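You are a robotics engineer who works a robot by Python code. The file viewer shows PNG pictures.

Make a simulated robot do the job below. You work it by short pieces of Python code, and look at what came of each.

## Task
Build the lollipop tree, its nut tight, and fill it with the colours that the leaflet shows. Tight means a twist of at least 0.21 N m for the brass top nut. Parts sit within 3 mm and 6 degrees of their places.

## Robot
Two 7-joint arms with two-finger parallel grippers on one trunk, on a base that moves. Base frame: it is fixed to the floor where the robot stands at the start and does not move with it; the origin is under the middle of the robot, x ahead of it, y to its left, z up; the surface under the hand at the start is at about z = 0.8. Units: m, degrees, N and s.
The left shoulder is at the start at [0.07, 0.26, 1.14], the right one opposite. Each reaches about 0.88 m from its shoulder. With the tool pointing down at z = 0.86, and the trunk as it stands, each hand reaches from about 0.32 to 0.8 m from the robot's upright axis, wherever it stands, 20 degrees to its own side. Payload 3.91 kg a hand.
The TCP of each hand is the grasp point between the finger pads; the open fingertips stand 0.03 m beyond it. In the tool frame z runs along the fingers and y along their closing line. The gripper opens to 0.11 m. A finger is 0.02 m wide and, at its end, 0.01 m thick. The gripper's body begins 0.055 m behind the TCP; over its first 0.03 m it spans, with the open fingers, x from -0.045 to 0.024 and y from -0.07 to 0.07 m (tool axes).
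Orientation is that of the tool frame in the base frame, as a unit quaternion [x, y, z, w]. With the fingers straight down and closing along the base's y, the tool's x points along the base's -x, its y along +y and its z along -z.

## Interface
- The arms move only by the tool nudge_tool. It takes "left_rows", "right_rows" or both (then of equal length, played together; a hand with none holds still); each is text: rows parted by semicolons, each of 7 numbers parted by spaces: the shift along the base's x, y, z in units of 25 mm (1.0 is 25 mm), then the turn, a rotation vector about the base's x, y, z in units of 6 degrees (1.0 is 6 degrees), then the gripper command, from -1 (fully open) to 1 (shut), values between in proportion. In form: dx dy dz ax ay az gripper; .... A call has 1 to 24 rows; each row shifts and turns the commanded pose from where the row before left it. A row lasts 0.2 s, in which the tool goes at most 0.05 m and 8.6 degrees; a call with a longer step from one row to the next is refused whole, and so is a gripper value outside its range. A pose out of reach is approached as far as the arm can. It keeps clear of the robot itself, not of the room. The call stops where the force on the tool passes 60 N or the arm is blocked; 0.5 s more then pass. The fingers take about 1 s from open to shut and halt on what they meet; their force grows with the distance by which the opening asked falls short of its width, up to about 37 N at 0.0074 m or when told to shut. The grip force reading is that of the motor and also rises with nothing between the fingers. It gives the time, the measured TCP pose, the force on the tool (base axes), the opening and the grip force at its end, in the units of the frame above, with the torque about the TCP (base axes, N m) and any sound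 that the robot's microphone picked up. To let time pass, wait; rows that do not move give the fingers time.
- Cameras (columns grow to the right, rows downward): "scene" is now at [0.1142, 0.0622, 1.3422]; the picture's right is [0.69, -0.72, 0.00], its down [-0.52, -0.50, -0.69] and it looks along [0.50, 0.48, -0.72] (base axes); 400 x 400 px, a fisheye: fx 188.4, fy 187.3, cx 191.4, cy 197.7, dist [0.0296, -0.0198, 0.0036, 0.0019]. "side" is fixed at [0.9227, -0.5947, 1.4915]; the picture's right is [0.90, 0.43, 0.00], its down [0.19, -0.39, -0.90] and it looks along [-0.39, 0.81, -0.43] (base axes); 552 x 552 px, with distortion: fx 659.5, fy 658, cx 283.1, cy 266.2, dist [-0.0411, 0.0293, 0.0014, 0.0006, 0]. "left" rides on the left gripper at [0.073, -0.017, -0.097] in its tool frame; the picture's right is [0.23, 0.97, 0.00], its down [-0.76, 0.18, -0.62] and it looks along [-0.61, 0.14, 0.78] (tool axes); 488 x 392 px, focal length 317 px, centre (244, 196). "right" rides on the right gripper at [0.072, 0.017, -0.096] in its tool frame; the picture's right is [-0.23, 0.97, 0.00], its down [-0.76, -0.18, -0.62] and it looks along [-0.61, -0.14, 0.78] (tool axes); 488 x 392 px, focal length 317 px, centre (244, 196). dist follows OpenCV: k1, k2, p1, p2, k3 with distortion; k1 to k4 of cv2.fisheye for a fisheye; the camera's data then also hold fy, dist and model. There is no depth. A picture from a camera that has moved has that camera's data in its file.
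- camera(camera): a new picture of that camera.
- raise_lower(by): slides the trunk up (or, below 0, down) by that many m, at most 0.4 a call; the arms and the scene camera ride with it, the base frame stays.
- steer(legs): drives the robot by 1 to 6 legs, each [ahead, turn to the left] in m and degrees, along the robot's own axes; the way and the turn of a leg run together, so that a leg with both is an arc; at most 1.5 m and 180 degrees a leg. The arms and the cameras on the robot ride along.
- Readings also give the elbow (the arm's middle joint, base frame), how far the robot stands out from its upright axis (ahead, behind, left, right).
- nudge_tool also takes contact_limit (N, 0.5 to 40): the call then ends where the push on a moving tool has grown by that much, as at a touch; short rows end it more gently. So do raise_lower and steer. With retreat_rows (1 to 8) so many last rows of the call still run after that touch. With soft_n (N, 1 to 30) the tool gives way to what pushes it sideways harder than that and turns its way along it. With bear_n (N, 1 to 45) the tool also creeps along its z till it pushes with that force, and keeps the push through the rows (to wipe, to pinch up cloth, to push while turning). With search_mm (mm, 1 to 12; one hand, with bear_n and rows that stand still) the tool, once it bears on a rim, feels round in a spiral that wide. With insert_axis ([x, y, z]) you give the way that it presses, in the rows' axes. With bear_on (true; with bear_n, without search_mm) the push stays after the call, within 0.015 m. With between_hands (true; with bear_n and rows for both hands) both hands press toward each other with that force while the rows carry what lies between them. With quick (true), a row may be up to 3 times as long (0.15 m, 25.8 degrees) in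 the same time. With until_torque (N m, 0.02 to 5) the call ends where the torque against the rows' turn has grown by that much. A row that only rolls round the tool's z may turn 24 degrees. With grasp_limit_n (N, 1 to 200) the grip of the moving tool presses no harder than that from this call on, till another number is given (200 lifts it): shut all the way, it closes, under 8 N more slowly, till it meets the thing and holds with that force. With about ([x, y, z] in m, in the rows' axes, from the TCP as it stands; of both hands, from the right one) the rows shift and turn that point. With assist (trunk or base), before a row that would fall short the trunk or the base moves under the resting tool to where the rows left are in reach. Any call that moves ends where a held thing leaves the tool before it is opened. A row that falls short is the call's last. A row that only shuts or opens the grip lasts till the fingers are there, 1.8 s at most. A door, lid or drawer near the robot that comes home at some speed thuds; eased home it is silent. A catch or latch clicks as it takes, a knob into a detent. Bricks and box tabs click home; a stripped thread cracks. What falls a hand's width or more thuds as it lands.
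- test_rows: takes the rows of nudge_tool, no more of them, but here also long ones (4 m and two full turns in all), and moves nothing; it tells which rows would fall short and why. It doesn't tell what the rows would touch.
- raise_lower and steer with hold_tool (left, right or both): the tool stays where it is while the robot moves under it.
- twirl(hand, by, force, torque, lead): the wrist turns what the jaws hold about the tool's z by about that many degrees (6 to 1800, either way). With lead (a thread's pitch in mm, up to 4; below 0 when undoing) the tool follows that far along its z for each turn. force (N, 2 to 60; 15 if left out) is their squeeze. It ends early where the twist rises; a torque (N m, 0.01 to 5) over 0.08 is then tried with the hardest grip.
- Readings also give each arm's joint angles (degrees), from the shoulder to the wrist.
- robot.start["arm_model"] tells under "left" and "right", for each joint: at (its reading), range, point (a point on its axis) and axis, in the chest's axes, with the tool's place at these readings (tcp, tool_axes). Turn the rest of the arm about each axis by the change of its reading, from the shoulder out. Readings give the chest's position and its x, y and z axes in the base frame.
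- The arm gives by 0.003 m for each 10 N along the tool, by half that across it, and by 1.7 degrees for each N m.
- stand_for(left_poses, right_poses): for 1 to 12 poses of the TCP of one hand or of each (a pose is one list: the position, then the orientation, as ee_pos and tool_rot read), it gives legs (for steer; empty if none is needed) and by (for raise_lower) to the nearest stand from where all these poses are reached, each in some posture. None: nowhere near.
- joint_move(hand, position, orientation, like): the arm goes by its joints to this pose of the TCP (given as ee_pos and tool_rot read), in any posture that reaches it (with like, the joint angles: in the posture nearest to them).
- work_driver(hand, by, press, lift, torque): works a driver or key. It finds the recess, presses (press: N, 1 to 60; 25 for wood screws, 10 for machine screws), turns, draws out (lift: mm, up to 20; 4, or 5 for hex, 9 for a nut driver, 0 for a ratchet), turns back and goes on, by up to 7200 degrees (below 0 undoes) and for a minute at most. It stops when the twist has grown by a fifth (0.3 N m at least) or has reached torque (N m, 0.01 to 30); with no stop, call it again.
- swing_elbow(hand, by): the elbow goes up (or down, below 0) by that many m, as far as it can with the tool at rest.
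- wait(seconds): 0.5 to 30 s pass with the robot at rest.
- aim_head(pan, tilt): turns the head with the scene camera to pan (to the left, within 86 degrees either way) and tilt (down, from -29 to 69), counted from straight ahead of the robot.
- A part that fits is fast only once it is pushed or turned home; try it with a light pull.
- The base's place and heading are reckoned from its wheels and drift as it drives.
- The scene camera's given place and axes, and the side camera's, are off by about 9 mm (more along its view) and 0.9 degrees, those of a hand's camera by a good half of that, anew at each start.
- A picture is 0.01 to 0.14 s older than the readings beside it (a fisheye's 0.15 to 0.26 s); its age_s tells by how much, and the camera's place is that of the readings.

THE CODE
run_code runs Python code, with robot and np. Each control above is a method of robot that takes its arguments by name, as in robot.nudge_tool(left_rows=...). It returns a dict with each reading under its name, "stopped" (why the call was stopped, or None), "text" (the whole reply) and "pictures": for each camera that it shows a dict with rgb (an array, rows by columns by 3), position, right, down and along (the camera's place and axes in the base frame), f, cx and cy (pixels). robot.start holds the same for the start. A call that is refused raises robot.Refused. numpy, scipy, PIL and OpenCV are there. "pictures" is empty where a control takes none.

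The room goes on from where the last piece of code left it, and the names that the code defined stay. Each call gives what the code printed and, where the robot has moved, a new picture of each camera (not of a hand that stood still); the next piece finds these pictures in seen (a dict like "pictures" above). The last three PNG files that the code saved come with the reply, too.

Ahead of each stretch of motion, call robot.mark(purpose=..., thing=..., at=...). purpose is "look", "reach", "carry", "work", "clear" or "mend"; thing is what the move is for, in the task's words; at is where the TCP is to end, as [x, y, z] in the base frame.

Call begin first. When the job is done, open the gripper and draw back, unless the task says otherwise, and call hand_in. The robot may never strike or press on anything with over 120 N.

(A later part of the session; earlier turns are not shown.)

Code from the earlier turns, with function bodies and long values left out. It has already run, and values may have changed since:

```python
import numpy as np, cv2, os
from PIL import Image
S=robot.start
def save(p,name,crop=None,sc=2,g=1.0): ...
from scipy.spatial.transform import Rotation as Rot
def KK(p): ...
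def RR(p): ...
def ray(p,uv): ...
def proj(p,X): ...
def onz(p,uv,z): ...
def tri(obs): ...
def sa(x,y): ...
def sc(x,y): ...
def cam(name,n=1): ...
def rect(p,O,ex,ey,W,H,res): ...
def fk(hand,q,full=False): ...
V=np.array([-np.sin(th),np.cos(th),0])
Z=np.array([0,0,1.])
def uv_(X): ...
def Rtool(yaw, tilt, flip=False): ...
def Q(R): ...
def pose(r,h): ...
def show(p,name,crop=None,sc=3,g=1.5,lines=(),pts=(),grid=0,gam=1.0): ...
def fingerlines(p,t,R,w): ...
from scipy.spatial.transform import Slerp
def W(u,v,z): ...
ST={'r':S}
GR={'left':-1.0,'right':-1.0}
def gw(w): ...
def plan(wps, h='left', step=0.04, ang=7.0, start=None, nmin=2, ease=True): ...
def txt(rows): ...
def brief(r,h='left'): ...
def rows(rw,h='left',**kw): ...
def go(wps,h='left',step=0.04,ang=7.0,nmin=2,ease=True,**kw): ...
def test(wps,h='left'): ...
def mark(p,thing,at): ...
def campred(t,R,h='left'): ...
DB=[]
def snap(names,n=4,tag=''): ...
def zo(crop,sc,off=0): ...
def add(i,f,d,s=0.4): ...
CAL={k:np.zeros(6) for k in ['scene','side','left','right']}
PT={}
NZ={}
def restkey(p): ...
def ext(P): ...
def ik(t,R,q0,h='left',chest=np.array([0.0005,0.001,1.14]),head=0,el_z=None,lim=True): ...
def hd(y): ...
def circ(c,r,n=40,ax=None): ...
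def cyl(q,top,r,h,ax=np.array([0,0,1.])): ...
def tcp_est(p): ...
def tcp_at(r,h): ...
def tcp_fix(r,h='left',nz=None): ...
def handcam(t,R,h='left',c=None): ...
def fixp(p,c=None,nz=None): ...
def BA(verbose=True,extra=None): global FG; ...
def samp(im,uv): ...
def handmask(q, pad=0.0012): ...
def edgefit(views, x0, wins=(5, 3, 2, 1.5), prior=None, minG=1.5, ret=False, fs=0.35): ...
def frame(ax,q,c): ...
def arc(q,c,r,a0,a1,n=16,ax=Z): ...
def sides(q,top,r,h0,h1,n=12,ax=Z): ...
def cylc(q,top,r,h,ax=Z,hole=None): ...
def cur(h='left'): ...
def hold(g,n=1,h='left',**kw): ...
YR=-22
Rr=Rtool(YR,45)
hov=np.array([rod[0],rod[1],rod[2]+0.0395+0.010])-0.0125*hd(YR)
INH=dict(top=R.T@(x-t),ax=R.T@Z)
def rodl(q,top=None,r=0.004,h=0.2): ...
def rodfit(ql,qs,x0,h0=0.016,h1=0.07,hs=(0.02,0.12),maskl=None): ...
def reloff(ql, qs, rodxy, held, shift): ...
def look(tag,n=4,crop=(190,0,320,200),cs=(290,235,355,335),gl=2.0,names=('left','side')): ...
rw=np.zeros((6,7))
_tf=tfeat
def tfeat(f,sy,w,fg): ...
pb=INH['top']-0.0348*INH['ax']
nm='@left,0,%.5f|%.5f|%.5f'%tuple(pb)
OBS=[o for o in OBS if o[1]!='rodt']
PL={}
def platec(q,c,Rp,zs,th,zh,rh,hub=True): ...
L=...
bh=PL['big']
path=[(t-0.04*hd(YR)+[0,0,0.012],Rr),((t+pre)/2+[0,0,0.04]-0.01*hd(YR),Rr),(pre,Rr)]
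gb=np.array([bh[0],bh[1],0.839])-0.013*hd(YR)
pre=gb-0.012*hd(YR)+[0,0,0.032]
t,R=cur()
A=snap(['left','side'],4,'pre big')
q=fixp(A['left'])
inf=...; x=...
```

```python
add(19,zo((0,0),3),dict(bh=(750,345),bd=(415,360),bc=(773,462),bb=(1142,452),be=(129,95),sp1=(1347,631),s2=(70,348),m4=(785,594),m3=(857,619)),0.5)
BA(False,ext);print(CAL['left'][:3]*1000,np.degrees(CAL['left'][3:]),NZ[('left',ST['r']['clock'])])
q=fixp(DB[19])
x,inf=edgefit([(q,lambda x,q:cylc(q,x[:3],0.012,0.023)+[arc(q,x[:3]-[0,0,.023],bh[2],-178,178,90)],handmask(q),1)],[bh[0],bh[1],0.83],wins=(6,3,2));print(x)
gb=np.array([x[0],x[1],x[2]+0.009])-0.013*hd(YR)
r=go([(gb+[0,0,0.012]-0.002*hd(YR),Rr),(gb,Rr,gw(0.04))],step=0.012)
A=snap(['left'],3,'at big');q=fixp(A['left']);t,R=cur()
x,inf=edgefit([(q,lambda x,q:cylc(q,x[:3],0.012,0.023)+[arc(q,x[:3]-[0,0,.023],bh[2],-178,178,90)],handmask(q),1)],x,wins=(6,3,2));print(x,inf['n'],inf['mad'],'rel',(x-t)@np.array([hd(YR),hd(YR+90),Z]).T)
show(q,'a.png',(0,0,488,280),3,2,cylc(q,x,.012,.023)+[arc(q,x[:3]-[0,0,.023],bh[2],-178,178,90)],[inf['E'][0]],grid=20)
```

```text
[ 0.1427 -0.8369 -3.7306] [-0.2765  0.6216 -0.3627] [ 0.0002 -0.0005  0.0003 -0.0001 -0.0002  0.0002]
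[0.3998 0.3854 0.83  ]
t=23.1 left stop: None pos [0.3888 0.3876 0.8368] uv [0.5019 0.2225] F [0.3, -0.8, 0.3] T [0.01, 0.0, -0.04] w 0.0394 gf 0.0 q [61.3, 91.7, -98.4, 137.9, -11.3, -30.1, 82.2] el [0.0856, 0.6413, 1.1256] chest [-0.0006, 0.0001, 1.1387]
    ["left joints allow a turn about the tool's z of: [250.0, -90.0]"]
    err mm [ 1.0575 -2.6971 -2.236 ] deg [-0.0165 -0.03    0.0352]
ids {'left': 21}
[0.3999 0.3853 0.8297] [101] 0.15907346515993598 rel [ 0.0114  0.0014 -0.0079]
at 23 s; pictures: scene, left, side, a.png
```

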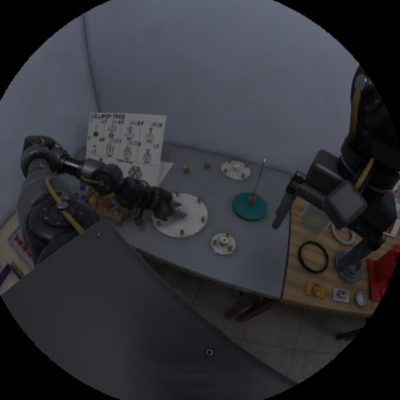

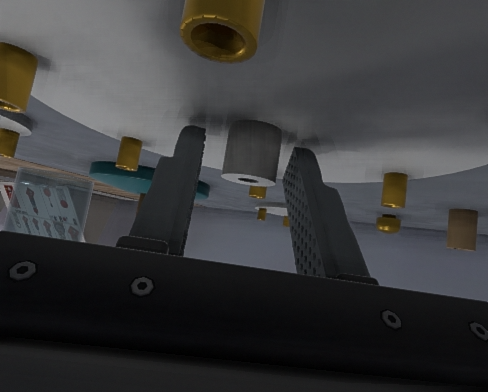

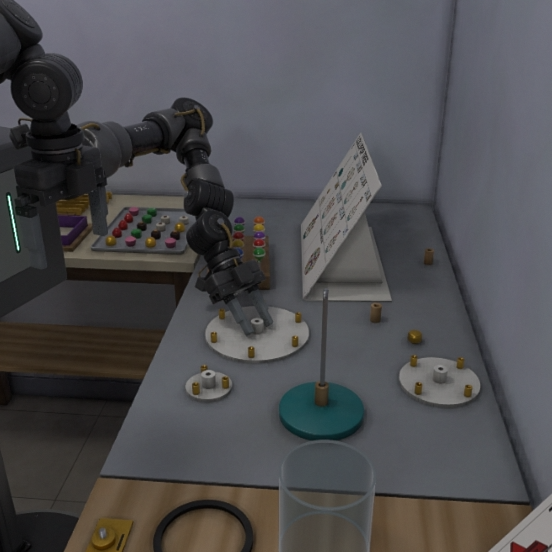

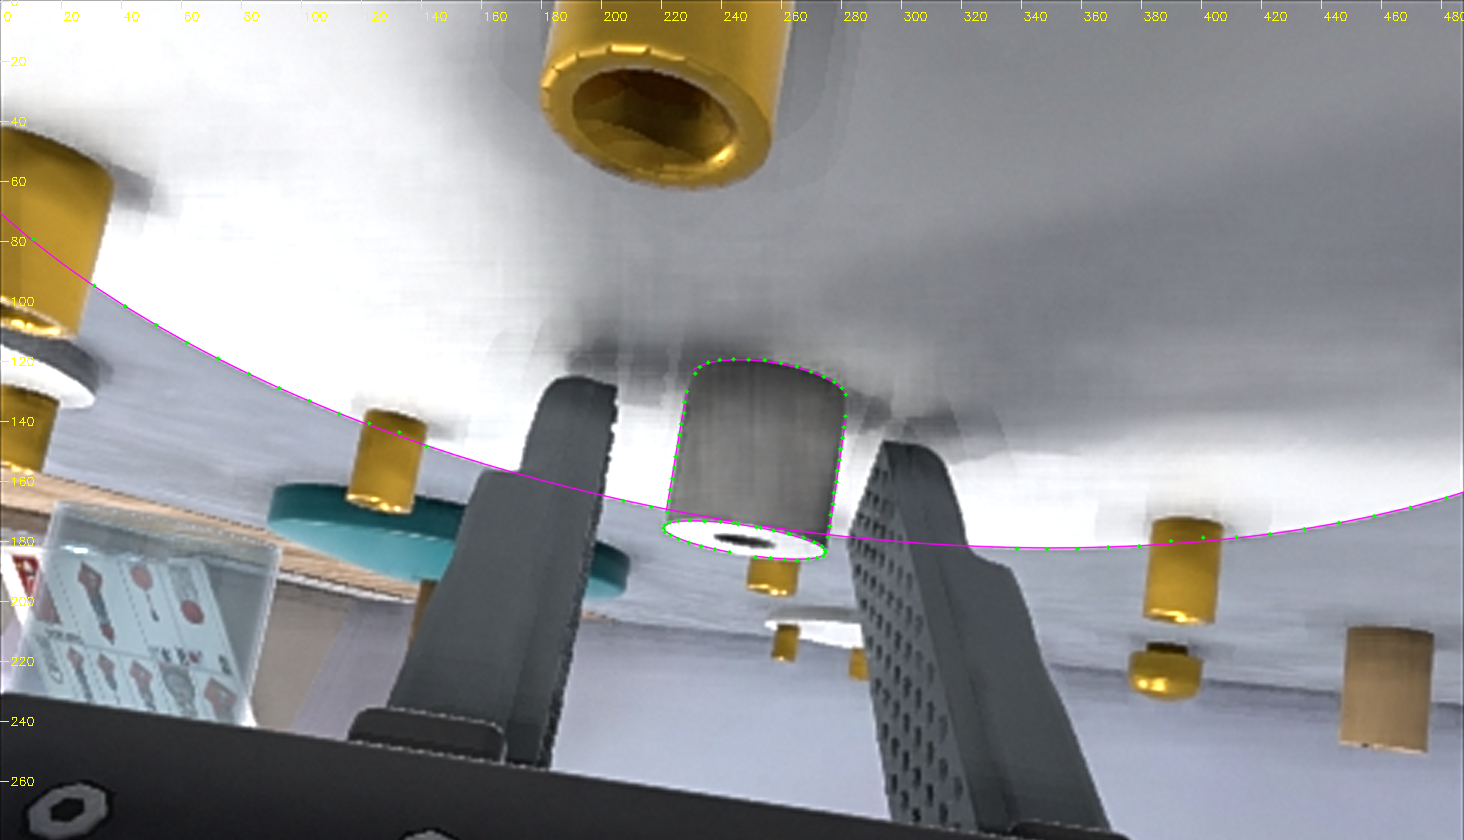

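```python
CMD={};BI={'left':np.zeros(3),'right':np.zeros(3)}
t,R=cur();CMD['left']=[t+np.array([-0.0007,0.0005,0.0004]),Rr.copy()];CMD['right']=list(pose(S,'right'))
LOG=[]
def rows(rw,h='left',**kw):
    rw=np.atleast_2d(np.array(rw,float)).round(4)
    for i in range(0,len(rw),24):
        part=rw[i:i+24];r=robot.nudge_tool(**{h+'_rows':txt(part)},**kw);ST['r']=r;GR[h]=float(part[-1,6])
        P=[CMD[h][0]];Rs=[CMD[h][1]]
        for x in part: P.append(P[-1]+x[:3]*0.025);Rs.append(Rot.from_rotvec(x[3:6]*6,degrees=True).as_matrix()@Rs[-1])
        m,Rm=pose(r,h)
        if r['stopped']:
            best=None
            for k in range(len(part)):
                d=P[k+1]-P[k];s=np.clip((m-P[k])@d/(d@d+1e-12),0,1);c=P[k]+s*d;e=np.linalg.norm(c-m)
                if best is None or e<best[0]: best=(e,c,Rs[k+1] if s>.5 else Rs[k])
            CMD[h]=[best[1],best[2]] if best[0]<0.004 else [m,Rm];break
        CMD[h]=[P[-1],Rs[-1]]
        if any(k in kw for k in('bear_n','soft_n','about')) and np.linalg.norm(m-P[-1])>0.002: CMD[h]=[m,Rm]
    LOG.append((r['clock'],h,CMD[h][0].copy(),m))
    brief(r,h);return r
def start_est(h='left',wm=0.3):
    t,R=cur(h);c,Rc=CMD[h]
    if np.linalg.norm(t-c)>0.005: return t,R
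    return c+wm*(t-c),Slerp([0,1],Rot.from_matrix([Rc,R]))(wm).as_matrix()
def go(wps,h='left',step=0.04,ang=7.0,nmin=2,ease=True,wm=0.3,**kw):
    st=start_est(h,wm);rw,X,Rs=plan(wps,h,step,ang,st,nmin,ease);CMD[h]=list(st);r=rows(rw,h,**kw)
    t,R=cur(h);print('    err mm',((t-X[-1])*1000).round(1),'deg',(Rot.from_matrix(R)*Rs[-1].inv()).as_rotvec(degrees=True).round(2));return r
r=hold(1,1,grasp_limit_n=200)
A=snap(['left'],3,'grip big');q=fixp(A['left']);t,R=cur()
def plfit(q,x0,Rp,ax0=Z,free=True,wins=(6,3,2),socks=None):
    def mdl(x,q):
        ax=Rot.from_rotvec([x[3],x[4],0]).apply(ax0) if free else ax0
        return cylc(q,x[:3],0.012,0.023,ax)+[arc(q,x[:3]-0.023*ax,Rp,-178,178,120,ax)]
    x,inf=edgefit([(q,mdl,handmask(q),1)],[*x0,0,0] if free else x0,wins=wins)
    ax=Rot.from_rotvec([x[3],x[4],0]).apply(ax0) if free else ax0
    return x[:3],ax,inf,mdl(x,q)
c,ax,inf,L=plfit(q,x,bh[2],free=False);print(c,ax,inf['n'],inf['mad'],'rel',(c-t)@np.array([hd(YR),hd(YR+90),Z]).T)
INH=dict(top=R.T@(c-t),ax=R.T@ax)
rod=np.r_[(PT['rodt'][:2]+PT['rodb'][:2])/2,PT['rodt'][2]];print(rod)
hov=rod+[0,0,0.0295+0.012]-Rr@INH['top']
path=[(t+[0.004,0,0.02],Rr),(W(0.575,0.215,0.93),Rr),(W(0.62,0.175,1.04),Rr),(W(0.628,0.13,1.092),Rr),(hov+[-0.012,0.035,0.008],Rr),(hov,Rr)]
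test(path);print(hov)
```

```text
t=23.9 left stop: None pos [0.389  0.3879 0.8366] uv [0.5022 0.2227] F [0.9, 0.0, -0.5] T [0.02, -0.17, 0.0] w 0.024 gf 37.0 q [61.3, 91.8, -98.4, 137.8, -11.1, -30.1, 82.1] el [0.0856, 0.6413, 1.1256] chest [-0.0005, 0.0001, 1.1387]
    ["left joints allow a turn about the tool's z of: [250.0, -90.0]"]
ids {'left': 22}
[0.3987 0.3848 0.83  ] [0. 0. 1.] [69] 0.18542235816124322 rel [ 0.0104  0.0001 -0.0073]
[0.6086 0.2145 1.0302]
every row is in reach
[0.5989 0.2184 1.0791]
at 24 s; pictures: scene, left, side
```

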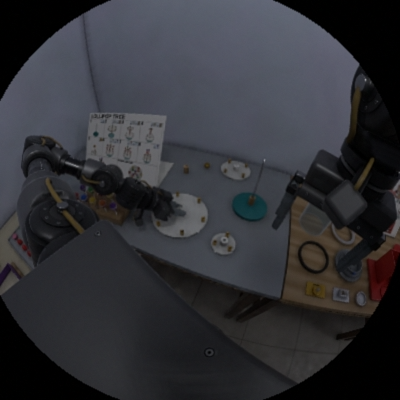

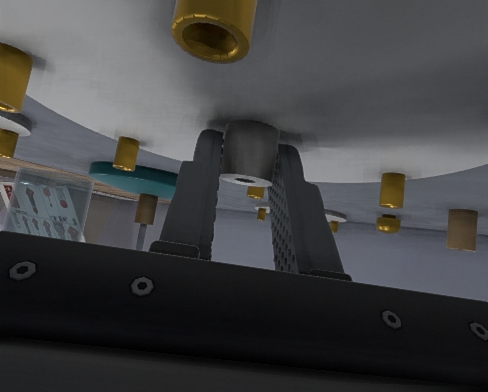

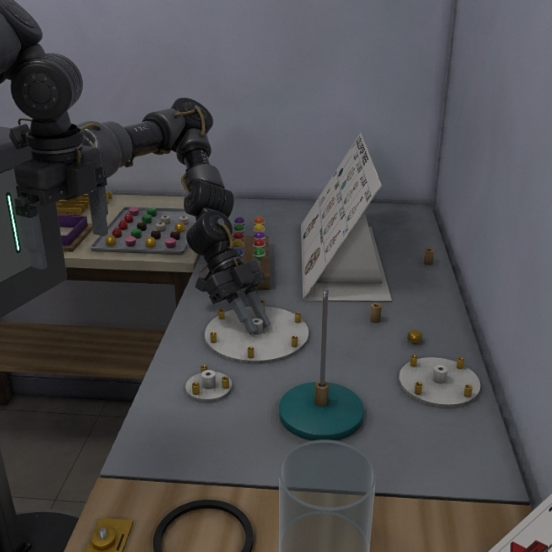

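```python
mark('carry','large plate',hov-[0,0,0.185])
r=go(path,step=0.035)
A=snap(['left','side','scene'],6,'hover big');t,R=cur();q=fixp(A['left'])
c,ax,inf,L=plfit(q,t+R@INH['top'],bh[2],R@INH['ax'],wins=(10,6,3,2));print(c,ax,inf['n'],inf['mad'],inf['sd'],'pred',t+R@INH['top'],'bottom-rod',c-0.0295*ax-rod)
show(q,'a.png',(0,0,488,280),3,2,L,[inf['E'][0]],grid=20)
qs=fixp(A['side']);qc=fixp(A['scene'])
Lf=lambda q:cylc(q,c,0.012,0.023,ax)+[arc(q,c-0.023*ax,bh[2],-178,178,120,ax)]+cyl(q,rod,.004,.2)
a=show(qs,None,(245,215,405,385),6,1.5,Lf(qs));b=show(qc,None,(215,115,315,217),10,2,Lf(qc))
Image.fromarray(np.hstack([a,b])).save('b.png')
```

```text
t=27.4 left stop: None pos [0.5967 0.2186 1.0787] uv [ 0.6354 -0.0098] F [-0.2, -0.6, -3.2] T [0.04, 0.04, -0.01] w 0.024 gf 37.4 q [107.7, 45.0, -85.2, 116.0, -70.8, -15.5, 138.7] el [0.3445, 0.5051, 1.2277] chest [0.0016, -0.0002, 1.1371]
    ["left joints allow a turn about the tool's z of: [310.0, -30.0]"]
    err mm [-2.2  0.2 -0.4] deg [0.   0.07 0.03]
ids {'left': 23, 'side': 24, 'scene': 25}
[0.6072 0.2141 1.0717] [-0.0004  0.0012  1.    ] [67] 0.11937672248889974 [0.0003 0.0002 0.0001 0.0008 0.0012] pred [0.6066 0.2143 1.0719] bottom-rod [-0.0013 -0.0005  0.012 ]
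at 27 s; pictures: scene, left, side, a.png, b.png
```

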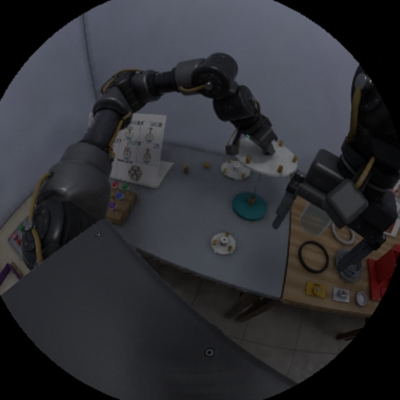

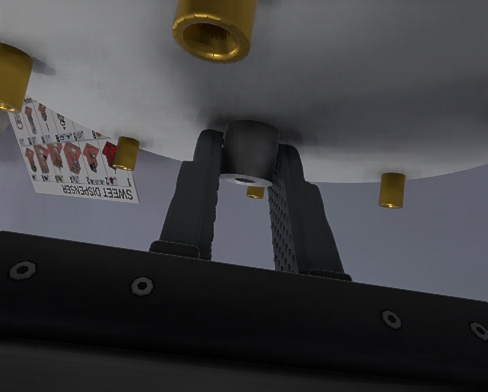

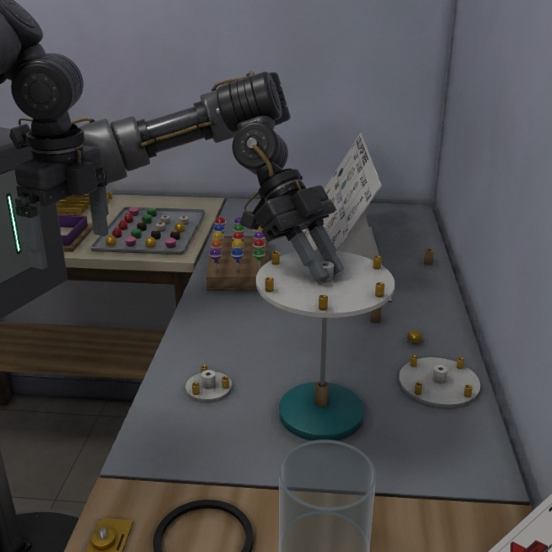

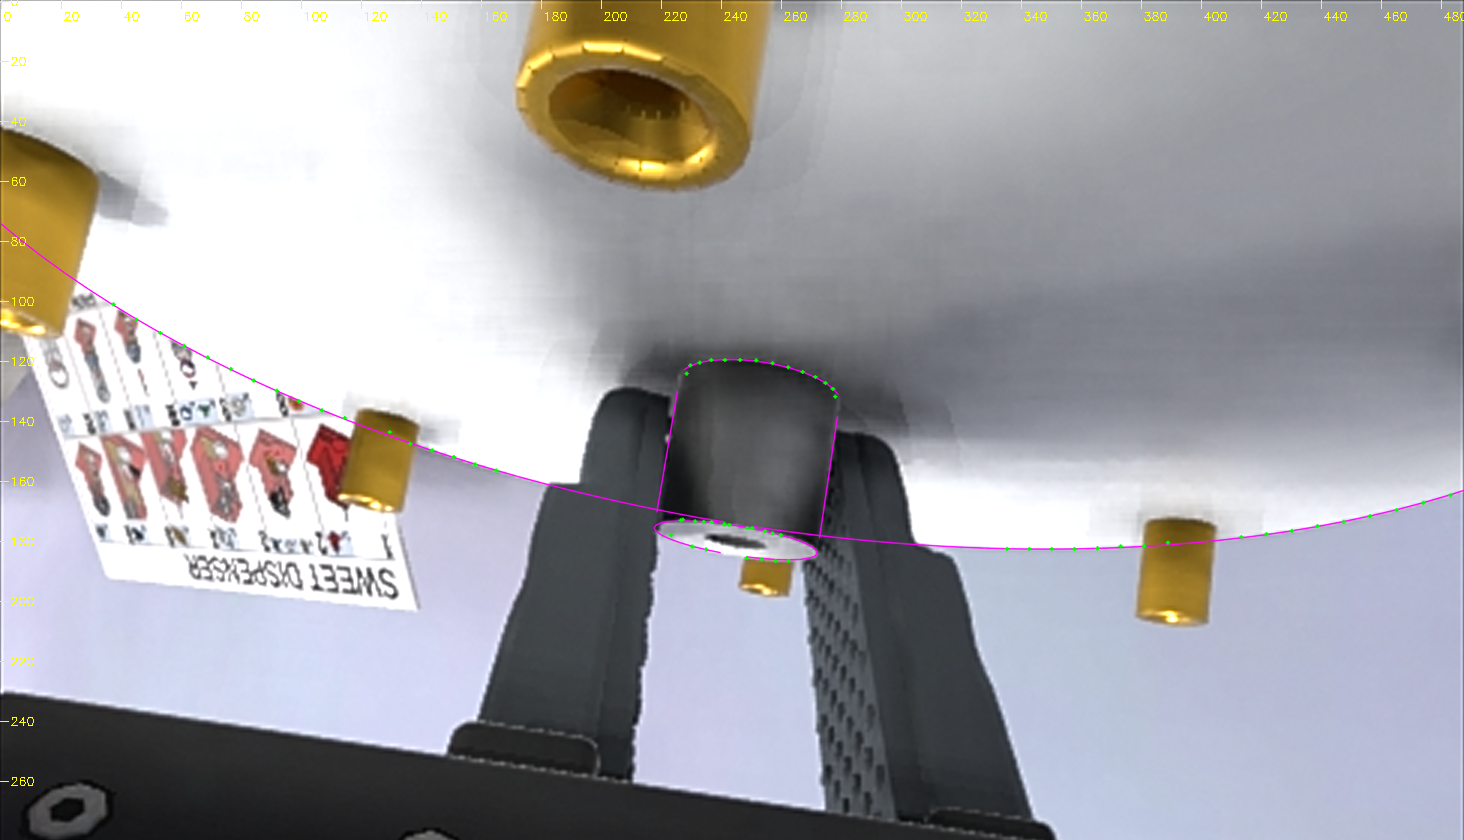

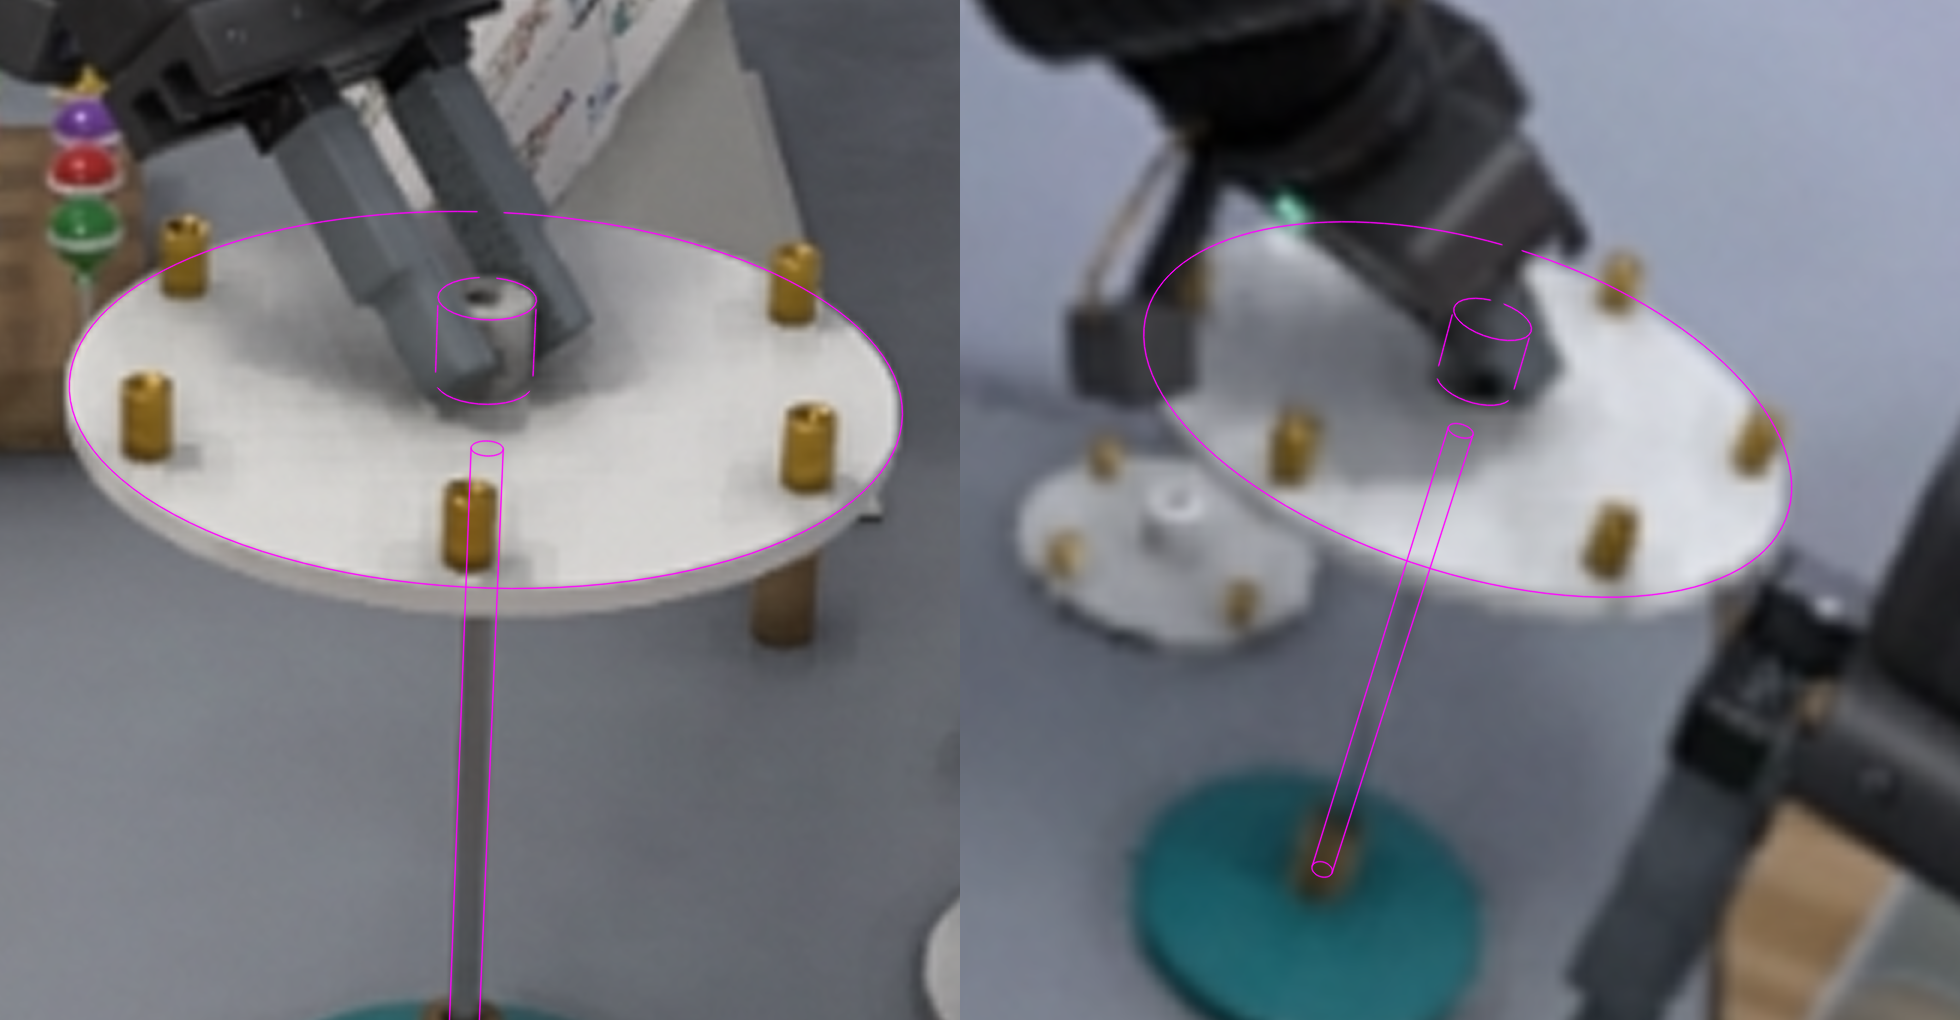

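```python
def plate_vs_rod(A,Rp,hs=(0.075,0.17),verbose=True):
    t,R=cur();q=fixp(A['left']);qs=fixp(A['side'])
    c,ax,inf,L=plfit(q,t+R@INH['top'],Rp,R@INH['ax'],wins=(6,3,2))
    def m(x,q):
        cc=c+x[0]*q['right']+x[1]*Z-0.023*ax
        return [arc(q,cc,x[2],-125,-60,25,ax),arc(q,cc,x[2],60,125,25,ax),arc(q,cc,x[2],-60,60,25,ax)]
    xs,i2=edgefit([(qs,m,None,1)],[0,0,Rp],wins=(4,2))
    xr,i3=edgefit([(qs,lambda x,q:sides(q,rod+x[0]*q['right'],x[1],hs[0],hs[1],40),None,1)],[0,0.004],wins=(4,2))
    b=c-0.0295*ax;d=rod-b;sr=qs['right']
    so=d@sr+xr[0]-xs[0]
    print('kin off mm',(d*1000).round(1),'along side-right kin %.1f, seen %.1f'%(d@sr*1000,so*1000),'tilt',np.degrees(ax[:2]).round(2),'side shifts',(xs*1000).round(1),(xr*1000).round(1))
    return d+(so-d@sr)*sr
off=plate_vs_rod(A,bh[2])
rw=np.array([[0.0007,0.001,-0.004,0,0,0,1],[0,0,-0.004,0,0,0,1]]);rw[:,:3]/=0.025
r=rows(rw)
A=snap(['left','side'],6,'big near');off=plate_vs_rod(A,bh[2]);print(off)
```

```text
kin off mm [  1.3   0.5 -12. ] along side-right kin 1.3, seen 1.9 tilt [-0.02  0.07] side shifts [ -0.9   0.1 102.5] [-0.3  3.8]
t=28.3 left stop: None pos [0.5978 0.2208 1.0705] uv [ 0.6372 -0.0081] F [0.5, -0.1, -3.9] T [0.01, 0.04, 0.01] w 0.024 gf 36.5 q [106.7, 45.3, -85.3, 116.1, -70.2, -16.5, 138.1] el [0.3467, 0.5056, 1.2216] chest [0.0017, -0.0003, 1.1371]
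    ["left joints allow a turn about the tool's z of: [310.0, -30.0]"]
ids {'left': 26, 'side': 27}
kin off mm [ 0. -2. -4.] along side-right kin -0.9, seen 0.4 tilt [-0.08  0.06] side shifts [ -1.6  -0.1 102.6] [-0.3  3.8]
[ 0.0012 -0.0015 -0.004 ]
at 28 s; pictures: scene, left, side
```

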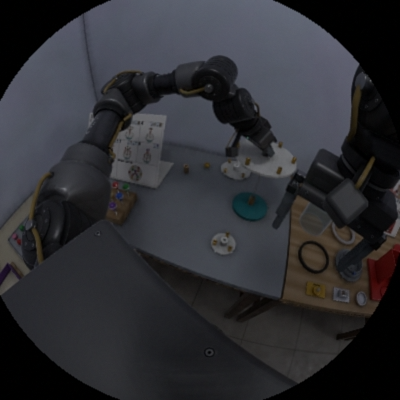

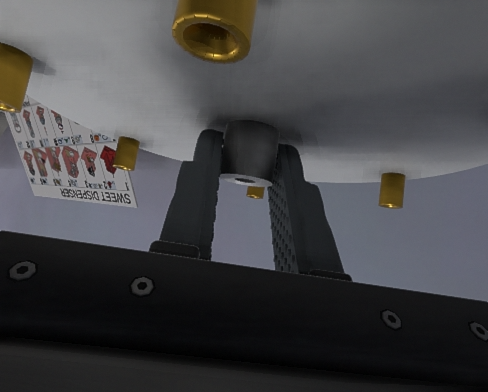

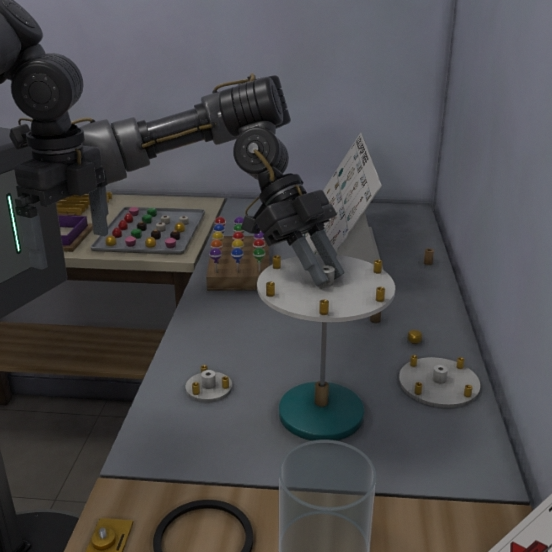

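```python
rw=np.array([[0.0007,-0.0007,-0.0015,0,0,0,1]]+[[0,0,-0.002,0,0,0,1]]*4+[[0,0,-0.004,0,0,0,1]]*3);rw[:,:3]/=0.025
r=rows(rw,contact_limit=3)
A=snap(['left','side'],6,'big on');off=plate_vs_rod(A,bh[2]);print(off)
```

```text
t=30.9 left stop: None pos [0.6003 0.2182 1.0495] uv [ 0.6386 -0.0114] F [0.8, 0.0, -3.7] T [0.04, 0.02, -0.03] w 0.024 gf 36.8 q [104.0, 45.4, -85.8, 116.5, -68.6, -19.1, 137.3] el [0.3482, 0.5081, 1.2083] chest [0.0016, -0.0002, 1.1371]
    ["left joints allow a turn about the tool's z of: [310.0, -30.0]"]
ids {'left': 28, 'side': 29}
kin off mm [-1.7  0.9 17.5] along side-right kin -1.0, seen -0.2 tilt [-0.08  0.06] side shifts [ -1.2   0.4 102.5] [-0.3  3.8]
[-0.0009  0.0013  0.0175]
at 31 s; pictures: scene, left, side
```

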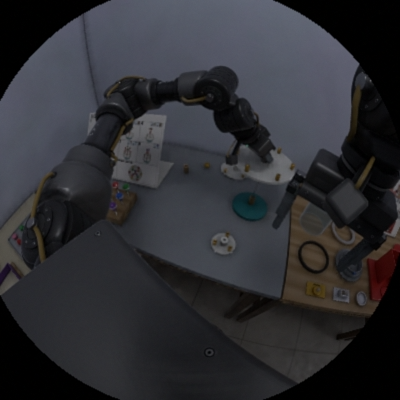

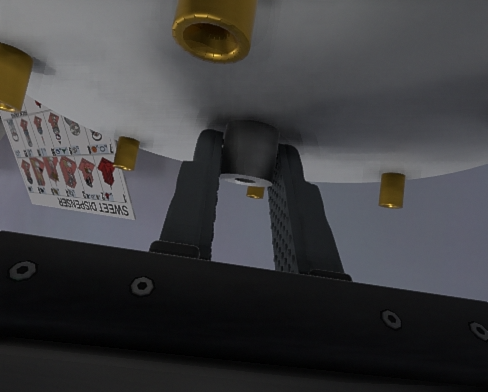

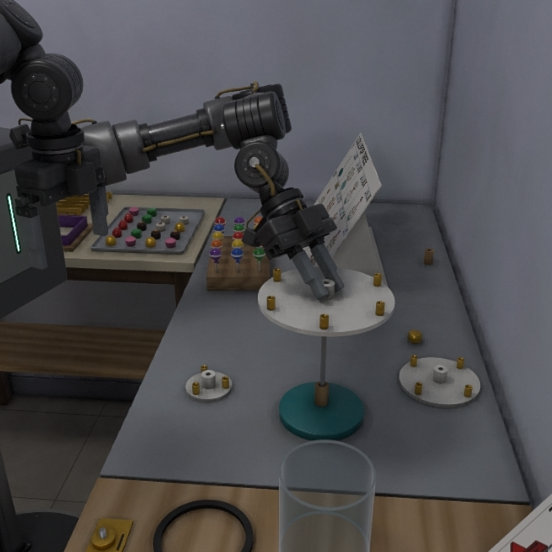

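```python
def slide(D,g=1,soft=2,vmax=0.02):
    n=int(np.ceil(D/vmax))+1;w=np.ones(n);w[0]=0.45;w[-1]=0.45;dz=-D*w/w.sum()
    rw=np.zeros((n,7));rw[:,2]=dz/0.025;rw[:,6]=g
    return rows(rw,soft_n=soft)
def touch(D,lim=3,g=1,st=0.002,**kw):
    n=int(np.ceil(D/st));rw=np.zeros((n,7));rw[:,2]=-D/n/0.025;rw[:,6]=g
    return rows(rw,contact_limit=lim,**kw)
t,R=cur();b=(t+R@INH['top'])[2]-0.0295
r=slide(b-0.857-0.005)
t,R=cur();print('bottom',t+R@INH['top']-[0,0,.0295])
if not r['stopped'] and np.hypot(*r['left_contact_force'][:2])<3:
    r=touch(0.010);t,R=cur();print('bottom',t+R@INH['top']-[0,0,.0295])
A=look('big seated',crop=(130,60,370,260),cs=(250,300,400,445))
```

```text
t=33.1 left stop: None pos [0.5996 0.2185 0.899 ] uv [ 0.6381 -0.0109] F [-0.1, 1.1, -2.7] T [0.03, 0.06, -0.03] w 0.024 gf 36.7 q [83.2, 47.3, -88.8, 115.3, -51.5, -35.2, 122.0] el [0.3479, 0.5167, 1.1048] chest [0.0017, 0.0, 1.1371]
    ["left joints allow a turn about the tool's z of: [300.0, -50.0]"]
bottom [0.6093 0.2147 0.8622]
t=34.6 left stop: stopped in row 5 (left hand): the force on the tool changed by as much as was asked; the commanded pose now lies on the row's line, as far along as the tool got pos [0.5997 0.2177 0.8947] uv [ 0.6379 -0.0117] F [-0.8, 0.6, -2.7] T [0.02, 0.03, 0.0] w 0.024 gf 37.1 q [82.3, 47.4, -88.7, 115.0, -50.7, -35.5, 121.1] el [0.3461, 0.5191, 1.1006] chest [0.0015, -0.0003, 1.137]
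    ["left joints allow a turn about the tool's z of: [300.0, -50.0]", "stopped in row 5 (left hand): the force on the tool changed by as much as was asked; the commanded pose now lies on the row's line, as far along as the tool got"]
bottom [0.6094 0.2139 0.8578]
ids {'left': 30, 'side': 31}
at 35 s; pictures: scene, left, side
```

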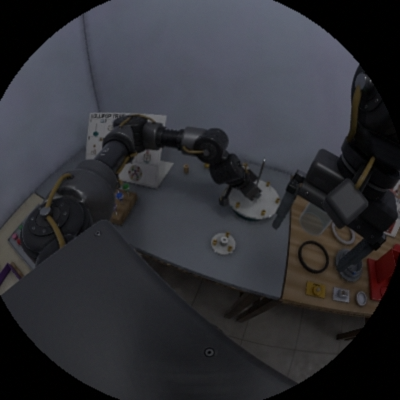

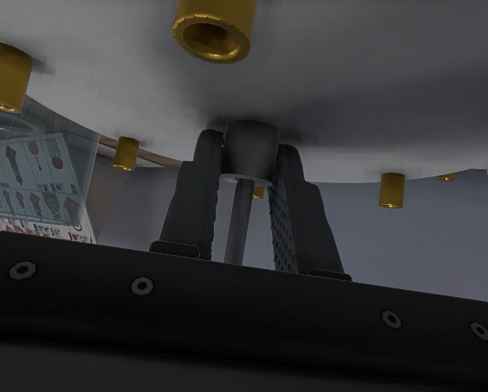

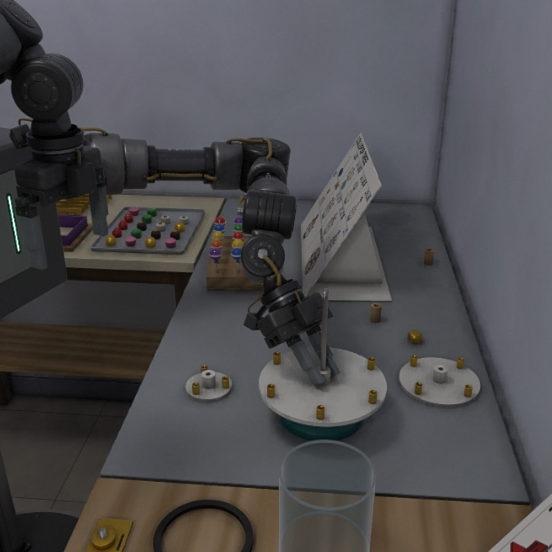

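```python
sp1=PT['sp1'].copy();print(uv_(sp1),uv_(PT['TR']),uv_(PT['foot']),uv_(PT['TL']))
qn=np.array(ST['r']['left_joint angles'],float)
for yaw,tilt in [(15,45),(25,45),(35,45),(45,45),(25,38),(35,38),(45,38),(-22,-25),(-40,-25),(0,-25)]:
    R=Rtool(yaw,tilt);t=np.array([sp1[0],sp1[1],0.84])-0.013*hd(yaw)*np.sign(tilt)
    for ez in (1.25,1.15,1.05):
        q,e,pts=ik(t,R,qn,el_z=ez)
        if e<1: print(yaw,tilt,q.round(),round(e,1),'el',uv_(pts[3]),'j5',uv_(pts[4]),'wr',uv_(pts[5]))
t,R=cur()
for yaw in (25,35,45):
    R1=Rtool(yaw,45);g=np.array([sp1[0],sp1[1],0.84])-0.013*hd(yaw)
    print(yaw);test([(t-0.05*hd(YR)+[0,0,0.04],Rr),(W(0.6,0.15,0.93),Rtool(5,45)),(g-0.05*hd(yaw)+[0,0,0.03],R1),(g,R1)])
```

```text
[0.7455 0.2931 0.8354] [0.7435 0.3698 1.0652] [0.7845 0.3746 0.8037] [0.7119 0.7882 1.0652]
15 45 [ 112.   65. -147.  103.  -19.  -31.  129.] 0.5 el [0.4391 0.4715 1.1812] j5 [0.5735 0.3419 1.0397] wr [0.5992 0.3082 0.9748]
15 45 [ 101.   70. -129.  103.  -25.  -32.  124.] 0.0 el [0.4256 0.4887 1.15  ] j5 [0.5728 0.3457 1.0372] wr [0.599  0.3085 0.9744]
15 45 [ 44.  71. -52. 101. -43. -38. 110.] 0.0 el [0.3918 0.5046 1.05  ] j5 [0.572  0.3564 1.029 ] wr [0.599  0.3085 0.9744]
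25 45 [ 112.   60. -147.  104.  -28.  -37.  146.] 0.4 el [0.4595 0.4449 1.1916] j5 [0.5812 0.3075 1.0461] wr [0.5987 0.2826 0.9748]
25 45 [  99.   67. -125.  103.  -35.  -40.  139.] 0.0 el [0.443  0.4704 1.15  ] j5 [0.5808 0.3141 1.0431] wr [0.5985 0.2829 0.9744]
25 45 [ 51.  68. -58. 102. -51. -47. 124.] 0.0 el [0.41   0.4887 1.05  ] j5 [0.5801 0.3285 1.0343] wr [0.5985 0.2829 0.9744]
35 45 [ 111.   53. -147.  103.  -39.  -40.  166.] 0.4 el [0.4822 0.4081 1.2018] j5 [0.5923 0.2668 1.051 ] wr [0.6026 0.2573 0.9747]
35 45 [  97.   62. -122.  102.  -49.  -44.  157.] 0.0 el [0.4644 0.4439 1.15  ] j5 [0.5937 0.2769 1.0489] wr [0.6026 0.2575 0.9744]
35 45 [ 57.  64. -63. 100. -63. -54. 142.] 0.0 el [0.4335 0.4648 1.05  ] j5 [0.5951 0.2955 1.0415] wr [0.6026 0.2575 0.9744]
45 45 [  89.   58. -108.   98.  -66.  -48.  172.] 0.8 el [0.4798 0.4213 1.1268] j5 [0.611  0.2425 1.0515] wr [0.6112 0.2338 0.9744]
45 45 [ 63.  58. -67.  96. -78. -58. 161.] 0.0 el [0.4594 0.4326 1.05  ] j5 [0.6156 0.2581 1.0476] wr [0.6109 0.2332 0.9744]
25 38 [ 114.   58. -147.  101.  -34.  -28.  150.] 0.3 el [0.4648 0.4348 1.2025] j5 [0.5971 0.3008 1.0633] wr [0.6159 0.2839 0.99  ]
25 38 [  98.   66. -119.  100.  -45.  -32.  142.] 0.0 el [0.4482 0.4643 1.15  ] j5 [0.5988 0.3084 1.0613] wr [0.6159 0.2841 0.9897]
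25 38 [ 54.  66. -55.  97. -63. -41. 128.] 0.0 el [0.4238 0.4753 1.05  ] j5 [0.6021 0.3235 1.0551] wr [0.6159 0.2841 0.9897]
35 38 [ 113.   53. -147.  100.  -41.  -30.  166.] 0.3 el [0.4823 0.405  1.2102] j5 [0.6055 0.2676 1.066 ] wr [0.6194 0.2616 0.99  ]
35 38 [  97.   61. -117.   98.  -54.  -35.  157.] 0.0 el [0.4658 0.4421 1.15  ] j5 [0.609  0.2774 1.0649] wr [0.6194 0.2617 0.9897]
35 38 [ 59.  62. -59.  96. -72. -47. 144.] 0.0 el [0.4427 0.4542 1.05  ] j5 [0.6143 0.2951 1.0595] wr [0.6194 0.2617 0.9897]
45 38 [  96.   56. -116.   95.  -64.  -37.  172.] 0.0 el [0.4837 0.4151 1.15  ] j5 [0.6219 0.2453 1.0669] wr [0.6268 0.2403 0.9897]
45 38 [ 63.  57. -62.  92. -82. -51. 159.] 0.0 el [0.4629 0.4277 1.05  ] j5 [0.6309 0.2651 1.0631] wr [0.6268 0.2403 0.9897]
25
every row is in reach
35
every row is in reach
45
left hand would fall short: row 3, 4 (row 3: joint 7 at its end (1 is at the shoulder); short by 0.126 m and 32.0 degrees; another posture of the arm reaches the last pose; with assist the robot looks for a place from which the rows are in reach)
at 35 s; pictures: scene, side
```

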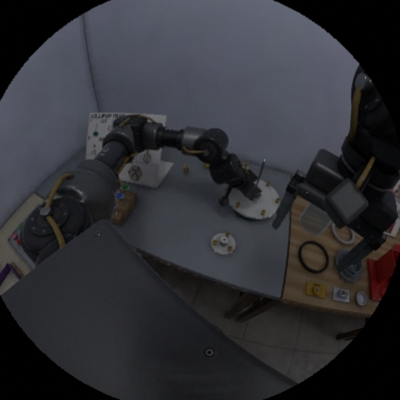

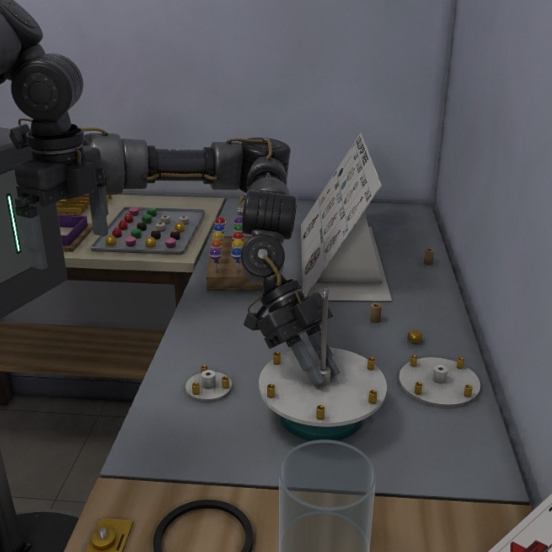

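```python
Y1=32;R1=Rtool(Y1,45);g1=np.array([sp1[0],sp1[1],0.840])-0.013*hd(Y1);pre=g1-0.035*hd(Y1)+[0,0,0.022]
t,R=cur();back=t-0.05*hd(YR)+[0,0,0.04]
mark('clear','large plate',back)
r=hold(gw(0.046),1)
mark('reach','second spacer',g1)
r=go([(t-0.012*hd(YR)+[0,0,0.016],Rr),(back,Rr),(W(0.62,0.15,0.93),Rtool(5,45)),(pre,R1)])
A=snap(['left','side'],4,'pre sp1');q=fixp(A['left'])
x,inf=edgefit([(q,lambda x,q:cylc(q,x[:3],0.0108,0.0348,hole=0.0054),handmask(q),1)],sp1,wins=(6,3,2));print(x,inf['n'],inf['mad'],inf['sd'])
show(q,'a.png',(0,0,488,280),3,2,cylc(q,x,.0108,.0348),[inf['E'][0]],grid=20)
```

```text
t=35.4 left stop: None pos [0.6    0.2178 0.8945] uv [ 0.6382 -0.0117] F [0.1, 0.2, 0.3] T [0.02, -0.01, 0.0] w 0.0459 gf 0.0 q [82.3, 47.4, -88.7, 114.9, -50.6, -35.5, 120.9] el [0.3461, 0.5191, 1.1006] chest [0.0013, -0.0004, 1.1371]
    ["left joints allow a turn about the tool's z of: [300.0, -50.0]"]
t=38.1 left stop: None pos [0.5507 0.5169 0.8618] uv [0.6994 0.2852] F [0.2, 0.4, -0.5] T [0.0, 0.01, -0.01] w 0.0459 gf 0.1 q [85.9, 68.4, -99.2, 110.9, -60.7, -48.5, 155.0] el [0.2363, 0.6017, 1.1176] chest [0.0006, -0.0003, 1.136]
    ["left joints allow a turn about the tool's z of: [330.0, -20.0]"]
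    err mm [ 0.5  1.5 -0.2] deg [-0.08 -0.26 -0.4 ]
ids {'left': 32, 'side': 33}
[0.5911 0.5403 0.8358] [81] 0.07749054605504194 [0.0003 0.0002 0.0001]
at 38 s; pictures: scene, left, side, a.png
```

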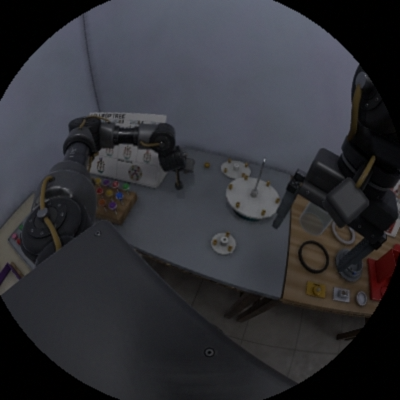

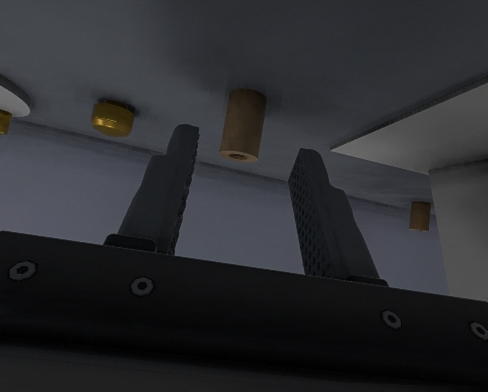

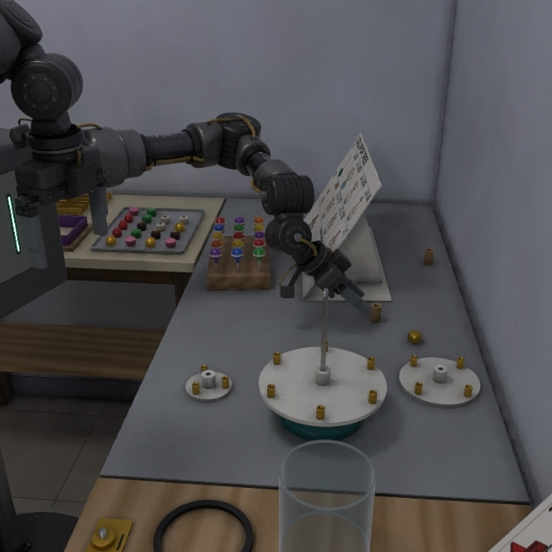

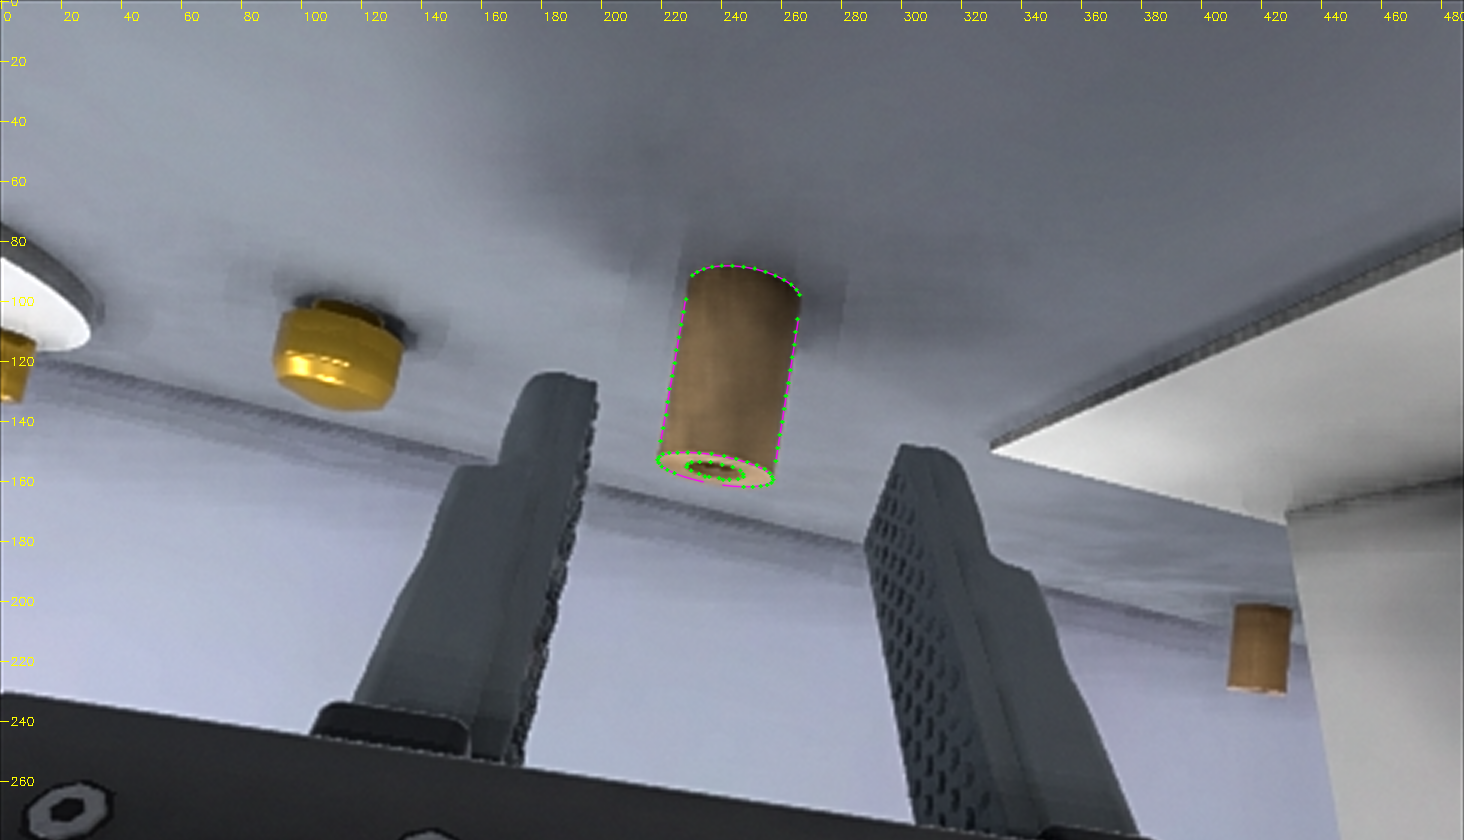

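```python
g1=np.array([x[0],x[1],0.840])-0.013*hd(Y1)
r=go([(g1,R1,gw(0.04))],step=0.015)
A=snap(['left'],3,'at sp1');q=fixp(A['left']);t,R=cur()
x,inf=edgefit([(q,lambda x,q:cylc(q,x[:3],0.0108,0.0348),handmask(q),1)],x,wins=(6,3,2));rel=(x-t)@np.array([hd(Y1),hd(Y1+90),Z]).T;print(x,inf['mad'],rel)
assert abs(rel[1])<0.0025 and abs(rel[0]-0.013)<0.004
r=hold(1,1,grasp_limit_n=25)
A=snap(['left'],3,'grip sp1');q=fixp(A['left']);t,R=cur()
x,inf=edgefit([(q,lambda x,q:cylc(q,x[:3],0.0108,0.0348),handmask(q),1)],x,wins=(6,3,2));rel=(x-t)@np.array([hd(Y1),hd(Y1+90),Z]).T;print(x,inf['mad'],rel)
INH=dict(top=R.T@(x-t),ax=R.T@Z)
rod=np.array([0.6088,0.2146,1.0305])
hov=rod+[0,0,0.0348+0.006]-Rr@INH['top']
path=[(t+[0,0,0.03]-0.005*V,R1),(W(0.70,0.21,0.95),Rtool(15,45)),(W(0.66,0.12,1.06),Rtool(-8,45)),(hov+[-0.008,0.035,0.012],Rr),(hov,Rr)]
test(path)
```

```text
t=39.4 left stop: None pos [0.5811 0.5321 0.8392] uv [0.7332 0.2885] F [-0.9, 0.0, -0.9] T [-0.03, 0.01, 0.01] w 0.0406 gf 0.0 q [82.6, 66.4, -99.4, 101.9, -50.8, -46.2, 145.4] el [0.247, 0.5952, 1.1059] chest [0.0007, -0.0002, 1.136]
    ["left joints allow a turn about the tool's z of: [330.0, -30.0]"]
    err mm [ 1.  -1.3 -0.8] deg [-0.12 -0.05 -0.13]
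ids {'left': 34}
[0.591  0.5406 0.8357] 0.09424347664027671 [ 0.0129  0.001  -0.0037]
t=41.1 left stop: None pos [0.58   0.5335 0.8389] uv [0.7327 0.2902] F [-0.6, -1.0, 2.6] T [0.02, -0.02, -0.01] w 0.0207 gf 21.6 q [82.6, 66.6, -99.3, 102.1, -50.8, -46.2, 145.3] el [0.2458, 0.593, 1.1092] chest [0.0004, -0.0004, 1.136]
    ["left joints allow a turn about the tool's z of: [330.0, -30.0]"]
ids {'left': 35}
[0.5912 0.5403 0.835 ] 0.16259469845115496 [ 0.0127 -0.0002 -0.0047]
every row is in reach
at 41 s; pictures: scene, left, side
```

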